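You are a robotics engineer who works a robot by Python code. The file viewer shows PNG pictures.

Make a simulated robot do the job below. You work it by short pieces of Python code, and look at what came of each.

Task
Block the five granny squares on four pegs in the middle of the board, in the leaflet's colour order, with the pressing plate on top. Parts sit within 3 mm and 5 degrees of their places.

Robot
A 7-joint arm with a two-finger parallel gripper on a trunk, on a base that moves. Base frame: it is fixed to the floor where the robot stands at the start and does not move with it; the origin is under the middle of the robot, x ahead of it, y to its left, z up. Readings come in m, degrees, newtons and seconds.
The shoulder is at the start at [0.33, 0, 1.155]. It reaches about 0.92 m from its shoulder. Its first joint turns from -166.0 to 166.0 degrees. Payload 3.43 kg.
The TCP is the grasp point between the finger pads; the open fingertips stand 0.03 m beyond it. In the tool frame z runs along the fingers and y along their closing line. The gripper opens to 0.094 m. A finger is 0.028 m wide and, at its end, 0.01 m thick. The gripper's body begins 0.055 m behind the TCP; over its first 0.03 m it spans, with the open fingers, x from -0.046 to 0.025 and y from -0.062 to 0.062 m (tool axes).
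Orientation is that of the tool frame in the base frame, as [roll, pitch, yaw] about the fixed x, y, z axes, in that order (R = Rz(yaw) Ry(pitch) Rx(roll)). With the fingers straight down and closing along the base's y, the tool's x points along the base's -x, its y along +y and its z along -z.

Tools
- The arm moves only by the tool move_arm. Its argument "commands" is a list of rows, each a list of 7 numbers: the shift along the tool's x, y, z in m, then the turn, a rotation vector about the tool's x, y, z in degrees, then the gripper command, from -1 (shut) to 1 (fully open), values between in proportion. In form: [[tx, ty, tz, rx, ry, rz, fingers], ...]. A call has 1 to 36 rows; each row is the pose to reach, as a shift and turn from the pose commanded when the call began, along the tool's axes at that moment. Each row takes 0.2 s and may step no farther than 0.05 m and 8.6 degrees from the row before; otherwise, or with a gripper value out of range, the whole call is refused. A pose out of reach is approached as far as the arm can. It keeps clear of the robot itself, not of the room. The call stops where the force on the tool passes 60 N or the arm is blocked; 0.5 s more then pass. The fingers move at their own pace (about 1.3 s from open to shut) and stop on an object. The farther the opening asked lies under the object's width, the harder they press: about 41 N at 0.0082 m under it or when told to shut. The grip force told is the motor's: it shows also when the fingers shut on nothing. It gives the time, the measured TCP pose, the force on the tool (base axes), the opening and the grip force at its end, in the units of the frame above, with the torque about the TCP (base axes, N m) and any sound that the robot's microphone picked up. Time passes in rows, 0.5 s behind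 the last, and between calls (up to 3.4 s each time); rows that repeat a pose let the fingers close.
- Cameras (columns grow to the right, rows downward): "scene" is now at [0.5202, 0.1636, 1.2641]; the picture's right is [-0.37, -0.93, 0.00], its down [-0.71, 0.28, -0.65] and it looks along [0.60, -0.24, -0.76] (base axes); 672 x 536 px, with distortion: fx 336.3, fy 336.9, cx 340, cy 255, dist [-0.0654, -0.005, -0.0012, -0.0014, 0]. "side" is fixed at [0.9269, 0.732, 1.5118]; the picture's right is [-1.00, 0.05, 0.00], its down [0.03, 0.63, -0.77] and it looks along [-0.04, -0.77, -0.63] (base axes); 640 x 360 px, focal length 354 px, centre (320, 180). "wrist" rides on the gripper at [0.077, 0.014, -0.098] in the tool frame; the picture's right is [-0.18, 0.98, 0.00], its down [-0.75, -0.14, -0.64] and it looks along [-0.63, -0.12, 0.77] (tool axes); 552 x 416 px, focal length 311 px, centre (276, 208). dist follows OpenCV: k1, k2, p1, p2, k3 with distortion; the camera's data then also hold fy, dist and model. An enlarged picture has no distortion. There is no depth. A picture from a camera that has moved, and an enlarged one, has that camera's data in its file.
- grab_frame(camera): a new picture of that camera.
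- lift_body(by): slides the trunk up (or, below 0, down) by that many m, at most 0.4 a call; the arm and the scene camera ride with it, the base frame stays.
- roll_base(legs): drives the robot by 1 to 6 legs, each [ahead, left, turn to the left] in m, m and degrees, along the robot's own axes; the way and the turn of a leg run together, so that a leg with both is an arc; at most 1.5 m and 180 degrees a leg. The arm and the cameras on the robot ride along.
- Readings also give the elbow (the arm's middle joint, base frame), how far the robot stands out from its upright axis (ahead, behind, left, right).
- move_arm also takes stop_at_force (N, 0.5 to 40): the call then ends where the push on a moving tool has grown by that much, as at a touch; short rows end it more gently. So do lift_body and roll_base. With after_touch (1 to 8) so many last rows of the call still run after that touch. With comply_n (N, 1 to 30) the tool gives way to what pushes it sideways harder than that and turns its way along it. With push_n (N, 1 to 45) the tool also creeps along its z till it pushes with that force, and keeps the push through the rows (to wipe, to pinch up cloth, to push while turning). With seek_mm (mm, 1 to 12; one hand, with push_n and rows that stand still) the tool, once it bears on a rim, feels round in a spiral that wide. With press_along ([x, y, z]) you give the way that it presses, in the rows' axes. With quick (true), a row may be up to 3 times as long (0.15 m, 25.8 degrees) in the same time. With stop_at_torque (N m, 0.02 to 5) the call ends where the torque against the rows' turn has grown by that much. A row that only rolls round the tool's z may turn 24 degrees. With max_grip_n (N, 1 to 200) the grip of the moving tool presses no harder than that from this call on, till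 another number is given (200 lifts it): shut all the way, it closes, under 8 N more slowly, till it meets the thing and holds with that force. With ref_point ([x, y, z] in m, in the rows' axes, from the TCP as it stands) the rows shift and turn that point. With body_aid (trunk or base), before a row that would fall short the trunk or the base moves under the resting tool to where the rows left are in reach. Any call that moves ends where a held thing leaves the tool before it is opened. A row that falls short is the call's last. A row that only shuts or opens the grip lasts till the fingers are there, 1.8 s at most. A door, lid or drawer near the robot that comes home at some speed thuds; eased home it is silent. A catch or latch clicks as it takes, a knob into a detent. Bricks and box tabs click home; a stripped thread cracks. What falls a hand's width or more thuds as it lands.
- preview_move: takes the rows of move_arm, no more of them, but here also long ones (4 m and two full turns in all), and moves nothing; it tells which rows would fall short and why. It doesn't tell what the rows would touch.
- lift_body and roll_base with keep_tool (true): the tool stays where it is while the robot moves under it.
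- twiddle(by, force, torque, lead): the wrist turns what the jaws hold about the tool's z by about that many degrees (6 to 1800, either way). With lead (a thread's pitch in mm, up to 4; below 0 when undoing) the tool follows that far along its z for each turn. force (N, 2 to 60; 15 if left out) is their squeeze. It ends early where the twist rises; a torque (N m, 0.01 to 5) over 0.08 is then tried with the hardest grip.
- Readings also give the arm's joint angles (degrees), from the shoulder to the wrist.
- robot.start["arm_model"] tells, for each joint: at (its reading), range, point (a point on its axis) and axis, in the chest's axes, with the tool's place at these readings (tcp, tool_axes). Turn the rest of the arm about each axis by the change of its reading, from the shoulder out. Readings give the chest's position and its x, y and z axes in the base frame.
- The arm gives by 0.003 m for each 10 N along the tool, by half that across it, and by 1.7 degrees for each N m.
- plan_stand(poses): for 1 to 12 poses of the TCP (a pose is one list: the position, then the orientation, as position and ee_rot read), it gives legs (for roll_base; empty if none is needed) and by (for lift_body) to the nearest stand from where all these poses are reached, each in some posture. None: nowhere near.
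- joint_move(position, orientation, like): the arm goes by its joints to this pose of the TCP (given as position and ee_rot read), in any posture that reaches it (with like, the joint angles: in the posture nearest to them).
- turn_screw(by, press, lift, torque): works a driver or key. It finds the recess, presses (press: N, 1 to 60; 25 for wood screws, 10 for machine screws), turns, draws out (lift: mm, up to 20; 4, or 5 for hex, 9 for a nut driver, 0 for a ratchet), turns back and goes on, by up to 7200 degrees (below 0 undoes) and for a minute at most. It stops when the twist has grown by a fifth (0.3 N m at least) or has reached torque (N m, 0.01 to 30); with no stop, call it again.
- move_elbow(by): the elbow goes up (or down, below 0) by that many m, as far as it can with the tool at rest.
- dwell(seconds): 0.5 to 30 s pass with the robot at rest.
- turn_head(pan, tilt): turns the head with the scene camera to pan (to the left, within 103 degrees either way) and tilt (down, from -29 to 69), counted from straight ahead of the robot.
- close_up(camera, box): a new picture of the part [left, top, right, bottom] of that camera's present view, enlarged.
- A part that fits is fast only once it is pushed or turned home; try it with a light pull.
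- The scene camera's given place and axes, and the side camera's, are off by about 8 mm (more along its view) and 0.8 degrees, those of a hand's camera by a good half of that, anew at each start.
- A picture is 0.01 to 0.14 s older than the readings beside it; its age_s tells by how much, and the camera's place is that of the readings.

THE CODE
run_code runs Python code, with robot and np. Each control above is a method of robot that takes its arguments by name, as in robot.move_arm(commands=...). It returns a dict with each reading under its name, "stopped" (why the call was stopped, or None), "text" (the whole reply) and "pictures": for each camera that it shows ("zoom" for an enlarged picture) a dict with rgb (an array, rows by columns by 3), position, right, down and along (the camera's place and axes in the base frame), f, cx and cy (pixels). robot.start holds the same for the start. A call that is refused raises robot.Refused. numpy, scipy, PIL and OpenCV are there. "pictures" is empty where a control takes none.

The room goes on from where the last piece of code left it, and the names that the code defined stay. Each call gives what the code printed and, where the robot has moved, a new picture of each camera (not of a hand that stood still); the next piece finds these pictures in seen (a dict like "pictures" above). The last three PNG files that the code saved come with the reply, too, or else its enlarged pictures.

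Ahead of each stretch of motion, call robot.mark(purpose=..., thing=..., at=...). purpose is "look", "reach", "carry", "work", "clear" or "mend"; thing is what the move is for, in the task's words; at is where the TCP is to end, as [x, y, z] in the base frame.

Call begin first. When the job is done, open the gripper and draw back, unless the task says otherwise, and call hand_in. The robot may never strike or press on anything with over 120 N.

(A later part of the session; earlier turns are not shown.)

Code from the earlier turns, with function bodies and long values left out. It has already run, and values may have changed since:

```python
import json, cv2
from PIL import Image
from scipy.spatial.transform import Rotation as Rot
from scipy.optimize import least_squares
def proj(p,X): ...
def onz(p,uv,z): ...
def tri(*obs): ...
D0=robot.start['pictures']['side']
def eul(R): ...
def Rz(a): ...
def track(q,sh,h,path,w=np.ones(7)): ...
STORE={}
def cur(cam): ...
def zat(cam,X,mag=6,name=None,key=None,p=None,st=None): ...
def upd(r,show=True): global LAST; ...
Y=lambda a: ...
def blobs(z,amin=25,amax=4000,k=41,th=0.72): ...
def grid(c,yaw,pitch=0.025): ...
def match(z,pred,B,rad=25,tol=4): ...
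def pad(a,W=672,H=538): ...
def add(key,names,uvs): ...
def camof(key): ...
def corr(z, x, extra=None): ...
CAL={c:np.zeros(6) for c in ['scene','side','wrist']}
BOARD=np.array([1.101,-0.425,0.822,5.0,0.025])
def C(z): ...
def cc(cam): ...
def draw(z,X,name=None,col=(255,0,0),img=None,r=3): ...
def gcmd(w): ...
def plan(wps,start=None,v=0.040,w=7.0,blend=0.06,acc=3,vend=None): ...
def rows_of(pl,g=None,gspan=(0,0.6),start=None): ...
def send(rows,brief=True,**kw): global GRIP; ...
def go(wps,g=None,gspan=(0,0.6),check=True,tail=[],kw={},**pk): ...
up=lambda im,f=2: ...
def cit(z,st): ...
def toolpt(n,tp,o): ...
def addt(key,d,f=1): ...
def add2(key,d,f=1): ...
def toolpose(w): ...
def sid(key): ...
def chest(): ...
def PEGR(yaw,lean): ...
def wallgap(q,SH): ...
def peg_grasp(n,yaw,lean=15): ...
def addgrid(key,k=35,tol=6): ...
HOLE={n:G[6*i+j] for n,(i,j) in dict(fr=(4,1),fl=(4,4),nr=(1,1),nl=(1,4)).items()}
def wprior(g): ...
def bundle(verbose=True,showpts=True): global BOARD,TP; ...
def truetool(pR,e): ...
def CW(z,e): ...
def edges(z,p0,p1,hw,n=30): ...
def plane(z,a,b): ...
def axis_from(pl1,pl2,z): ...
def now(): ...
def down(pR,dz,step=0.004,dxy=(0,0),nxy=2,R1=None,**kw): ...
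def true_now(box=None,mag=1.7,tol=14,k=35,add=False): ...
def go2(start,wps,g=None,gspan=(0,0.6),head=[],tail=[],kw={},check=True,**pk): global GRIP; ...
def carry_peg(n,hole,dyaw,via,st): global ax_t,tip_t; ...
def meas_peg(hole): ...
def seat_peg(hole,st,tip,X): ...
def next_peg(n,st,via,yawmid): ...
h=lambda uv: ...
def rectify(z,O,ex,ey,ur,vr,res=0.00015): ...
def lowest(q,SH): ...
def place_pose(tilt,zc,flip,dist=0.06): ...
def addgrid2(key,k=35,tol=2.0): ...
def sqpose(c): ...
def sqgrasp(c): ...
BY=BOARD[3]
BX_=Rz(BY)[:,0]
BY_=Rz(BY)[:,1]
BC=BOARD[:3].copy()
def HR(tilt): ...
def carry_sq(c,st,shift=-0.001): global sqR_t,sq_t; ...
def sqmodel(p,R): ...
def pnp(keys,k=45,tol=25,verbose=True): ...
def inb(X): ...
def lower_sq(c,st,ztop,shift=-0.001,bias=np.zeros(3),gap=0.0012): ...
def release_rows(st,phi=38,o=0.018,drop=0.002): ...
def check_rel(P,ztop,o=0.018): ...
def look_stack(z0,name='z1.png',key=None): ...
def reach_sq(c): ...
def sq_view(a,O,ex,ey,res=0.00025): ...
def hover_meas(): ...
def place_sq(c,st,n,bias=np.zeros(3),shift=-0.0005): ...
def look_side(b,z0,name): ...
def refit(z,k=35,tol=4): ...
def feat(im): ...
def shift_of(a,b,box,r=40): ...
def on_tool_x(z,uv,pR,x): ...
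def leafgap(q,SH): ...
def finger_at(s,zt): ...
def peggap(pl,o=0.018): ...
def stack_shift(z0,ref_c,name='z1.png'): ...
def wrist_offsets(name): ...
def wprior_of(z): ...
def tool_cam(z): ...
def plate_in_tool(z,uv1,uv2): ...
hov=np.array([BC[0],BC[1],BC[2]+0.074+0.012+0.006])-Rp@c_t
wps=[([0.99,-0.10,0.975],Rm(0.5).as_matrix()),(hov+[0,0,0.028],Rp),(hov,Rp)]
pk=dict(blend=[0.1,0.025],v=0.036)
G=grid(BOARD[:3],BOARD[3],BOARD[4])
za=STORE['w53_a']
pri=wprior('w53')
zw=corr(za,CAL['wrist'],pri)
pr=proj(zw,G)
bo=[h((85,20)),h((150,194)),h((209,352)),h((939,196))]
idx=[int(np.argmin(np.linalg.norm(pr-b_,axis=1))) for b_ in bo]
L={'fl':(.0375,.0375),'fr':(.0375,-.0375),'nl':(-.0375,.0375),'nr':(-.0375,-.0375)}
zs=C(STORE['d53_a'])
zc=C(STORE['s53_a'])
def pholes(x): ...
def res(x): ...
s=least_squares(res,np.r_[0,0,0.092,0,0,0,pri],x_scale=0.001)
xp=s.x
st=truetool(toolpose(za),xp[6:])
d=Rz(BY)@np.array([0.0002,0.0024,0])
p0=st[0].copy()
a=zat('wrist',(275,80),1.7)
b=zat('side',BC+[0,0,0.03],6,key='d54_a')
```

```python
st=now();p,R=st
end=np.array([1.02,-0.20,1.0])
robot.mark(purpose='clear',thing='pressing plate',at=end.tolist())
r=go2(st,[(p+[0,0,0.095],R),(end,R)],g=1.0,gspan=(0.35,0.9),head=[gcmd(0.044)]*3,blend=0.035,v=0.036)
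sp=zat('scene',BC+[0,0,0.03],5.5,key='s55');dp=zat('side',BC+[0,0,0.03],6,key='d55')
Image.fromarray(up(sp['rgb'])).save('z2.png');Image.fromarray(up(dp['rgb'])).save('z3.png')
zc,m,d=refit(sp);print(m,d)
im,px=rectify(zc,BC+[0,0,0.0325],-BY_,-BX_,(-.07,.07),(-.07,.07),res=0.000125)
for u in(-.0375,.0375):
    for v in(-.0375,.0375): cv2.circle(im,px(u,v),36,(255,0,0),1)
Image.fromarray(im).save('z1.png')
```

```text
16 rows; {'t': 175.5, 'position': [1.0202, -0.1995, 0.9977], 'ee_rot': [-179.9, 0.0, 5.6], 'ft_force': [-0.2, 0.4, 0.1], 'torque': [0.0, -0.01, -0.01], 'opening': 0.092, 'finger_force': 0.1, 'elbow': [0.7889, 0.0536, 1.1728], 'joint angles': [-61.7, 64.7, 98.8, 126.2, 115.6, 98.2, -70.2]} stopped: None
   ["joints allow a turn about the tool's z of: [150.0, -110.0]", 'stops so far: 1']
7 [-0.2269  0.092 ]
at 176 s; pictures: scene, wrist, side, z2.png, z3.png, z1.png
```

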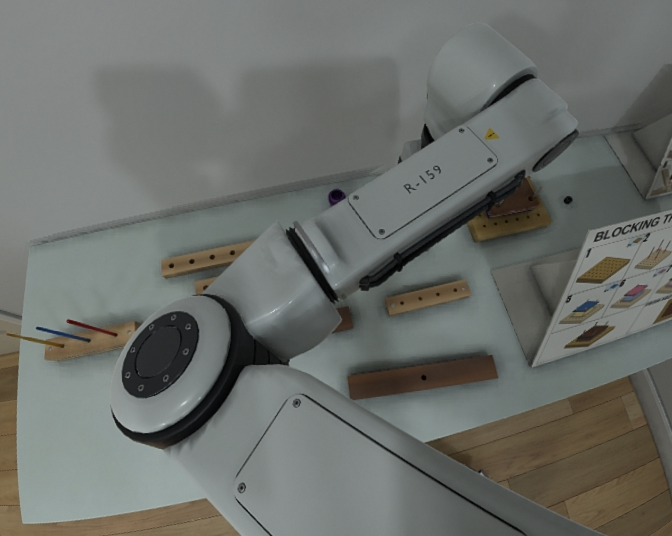

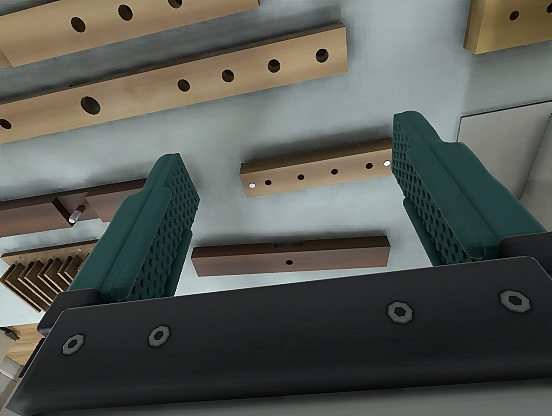

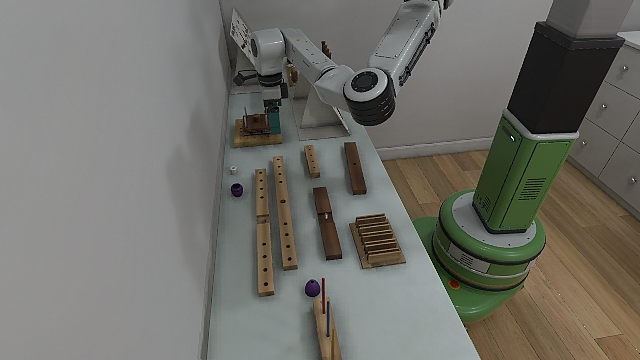

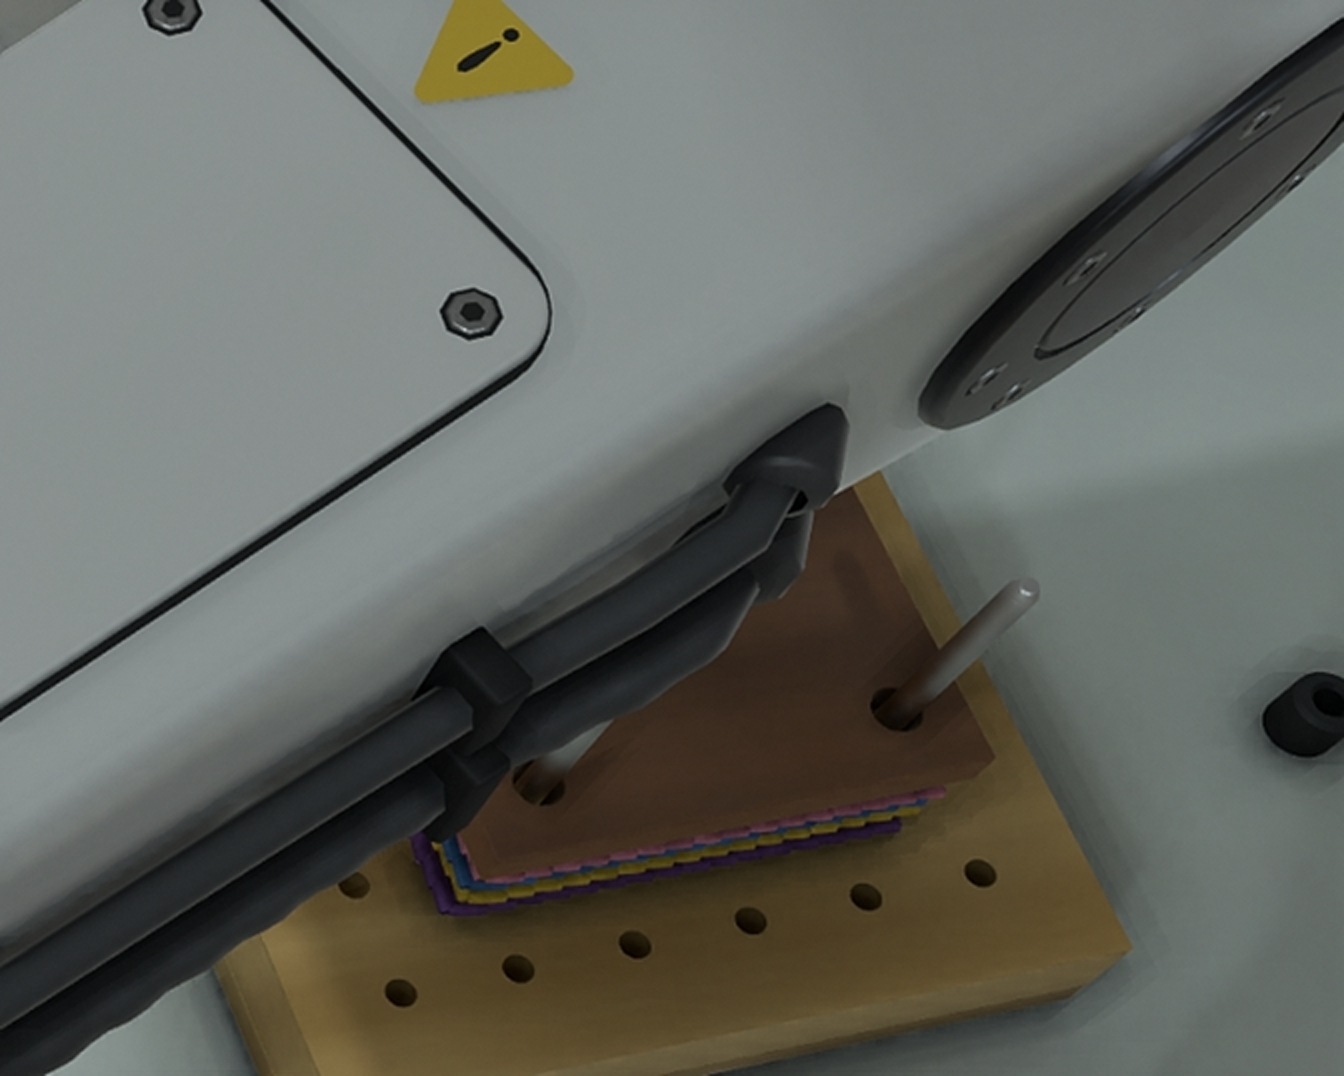

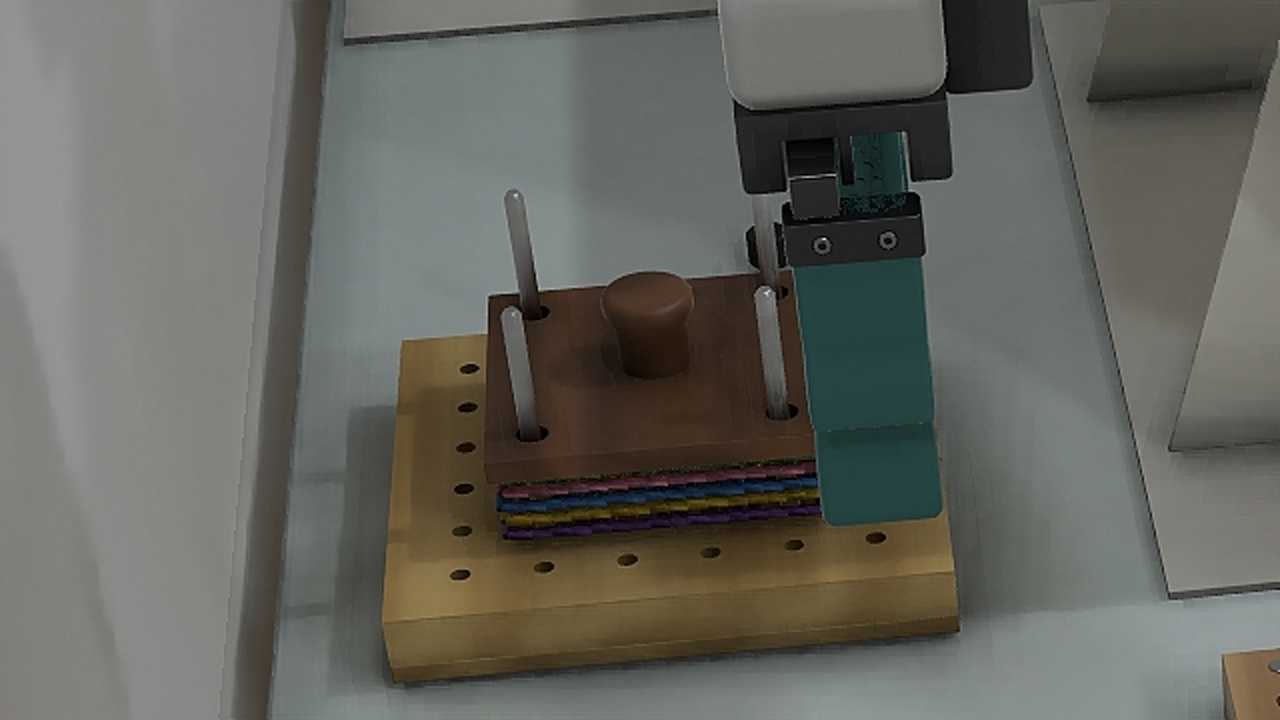

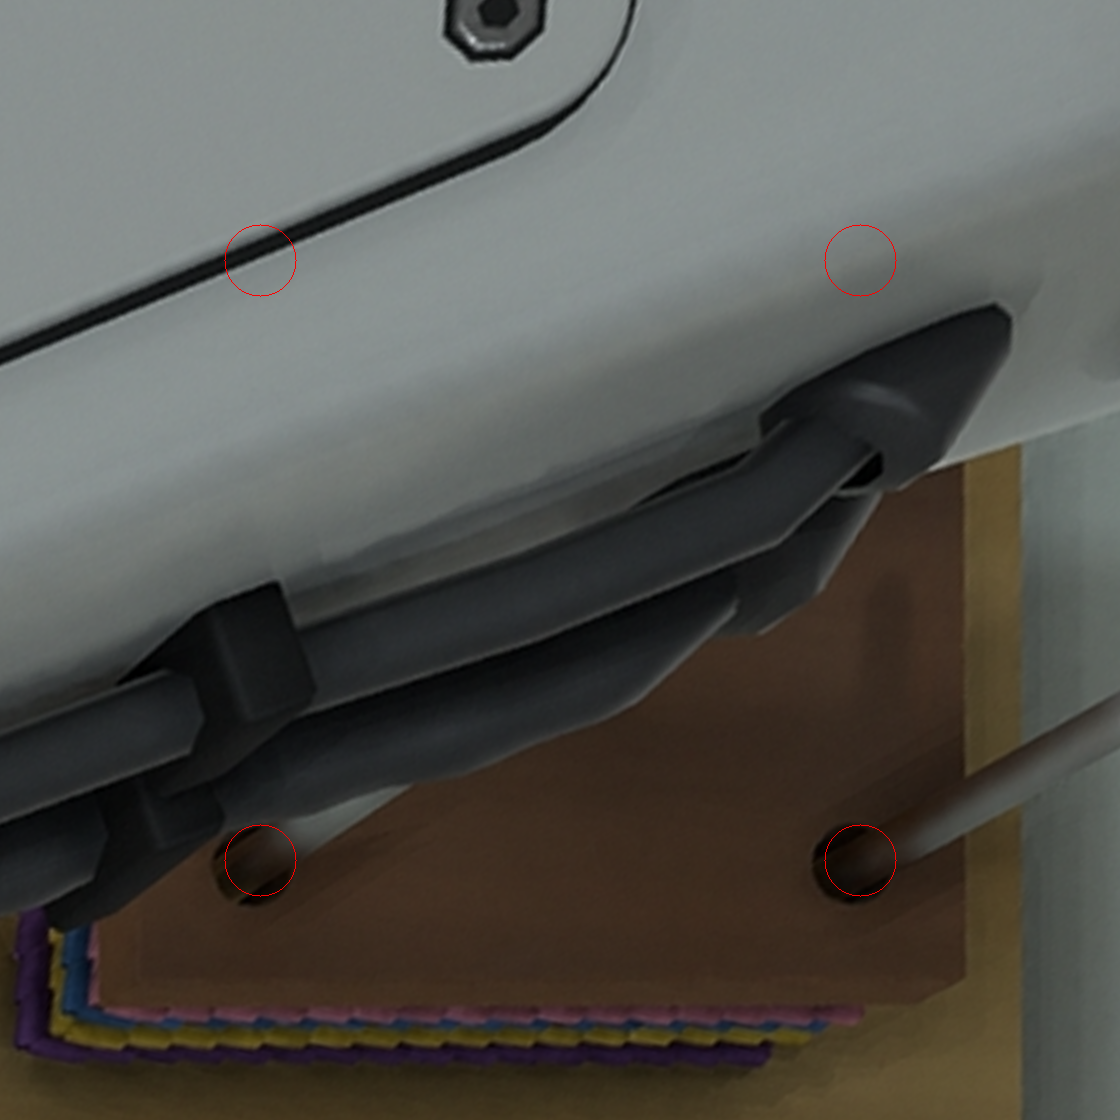

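```python
zs=C(STORE['d55'])
def res(x):
    Hh=pholes(x);o=[]
    for n,uv in dict(fr=(535,312),fl=(532,433),nl=(781.5,411)).items(): o+=list(proj(zs,Hh[n])[0]-h(uv))
    for n,uv in dict(nl=(539,785),nr=(897,709)).items(): o+=list(proj(zc,Hh[n])[0]-h(uv))
    return np.r_[o,x[3:5]/0.05]
s=least_squares(res,[0,0,0.032,0,0,0],x_scale=0.001);print('plate mm',s.x[:3]*1000,'deg',np.degrees(s.x[3:]),'rms',np.sqrt((s.fun**2).mean()))
print('peg tops',[(n,((inb(tri((zc,h(a_)),(zs,h(b_)))[0])-inb(HOLE[n]))*1000).round(1)) for n,a_,b_ in []])
for n,b_ in dict(fl=(512,310),fr=(514,191),nl=(765,288)).items(): print(n,(inb(onz(zs,h(b_),BC[2]+0.074))-inb(HOLE[n]))*1000)
print('nr',(inb(onz(zc,h((1026,587)),BC[2]+0.074))-inb(HOLE['nr']))*1000)
A=STORE['d50_pegs']['rgb'][215:280,235:425];B=STORE['d55']['rgb'][215:280,235:425]
Image.fromarray(up(np.vstack([A,B]),6)).save('z1.png')
n_=cur('side')['rgb'];Image.fromarray(up(np.hstack([D0['rgb'][:,190:460],n_[:,190:460]]),2)).save('z2.png')
```

```text
plate mm [-0.8388  1.1405 32.5771] deg [-0.1354 -0.0291  0.2401] rms 0.3188380011101298
peg tops []
fl [[-0.7941  0.6814 74.    ]]
fr [[-0.3394 -0.1221 74.    ]]
nl [[-0.1586 -0.0855 74.    ]]
nr [[-0.4593 -0.2414 74.    ]]
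at 176 s; pictures: z1.png, z2.png
```

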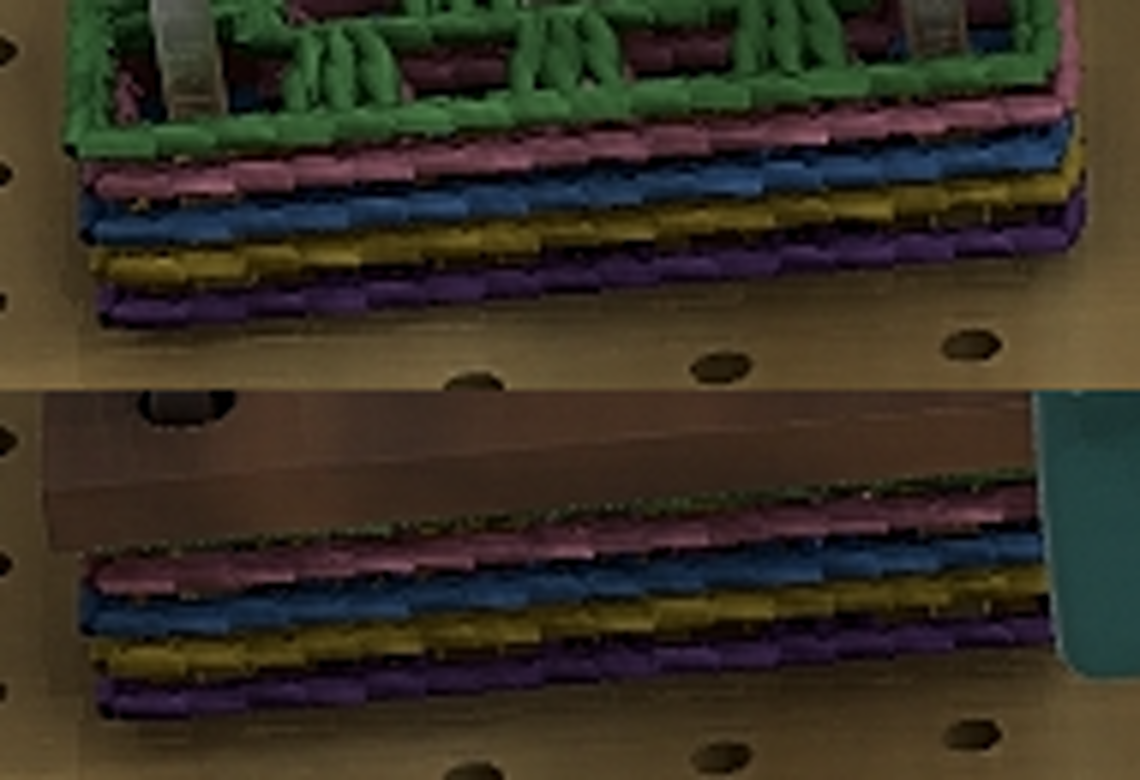

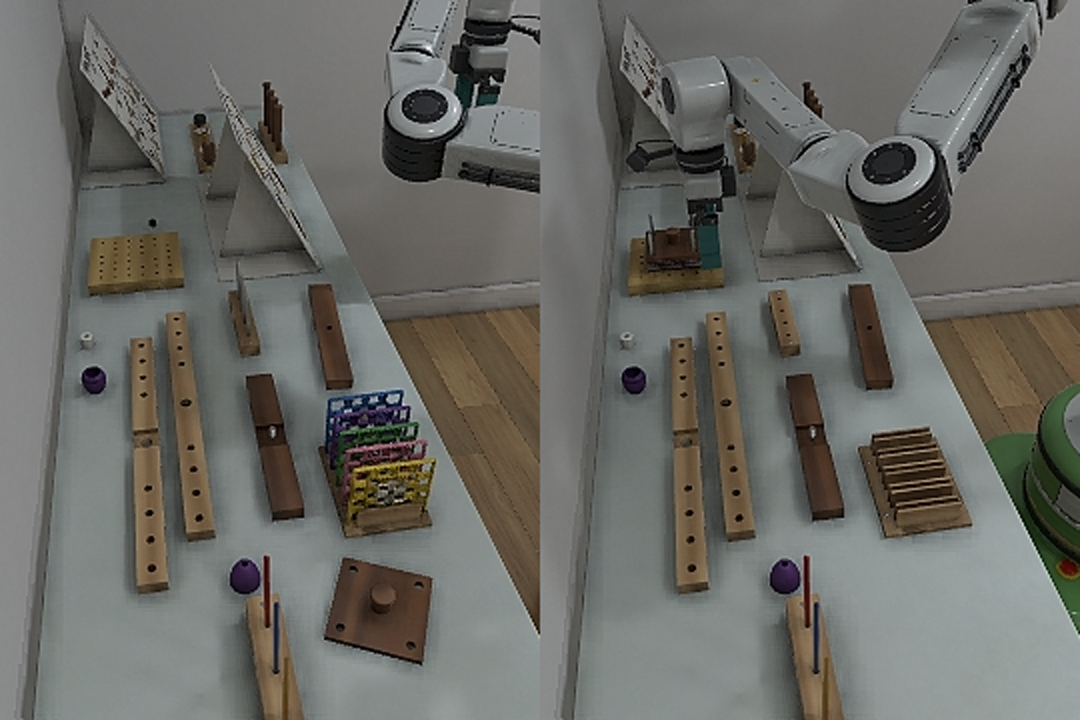

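Request:
hand_in()

```text
Handed in.
```

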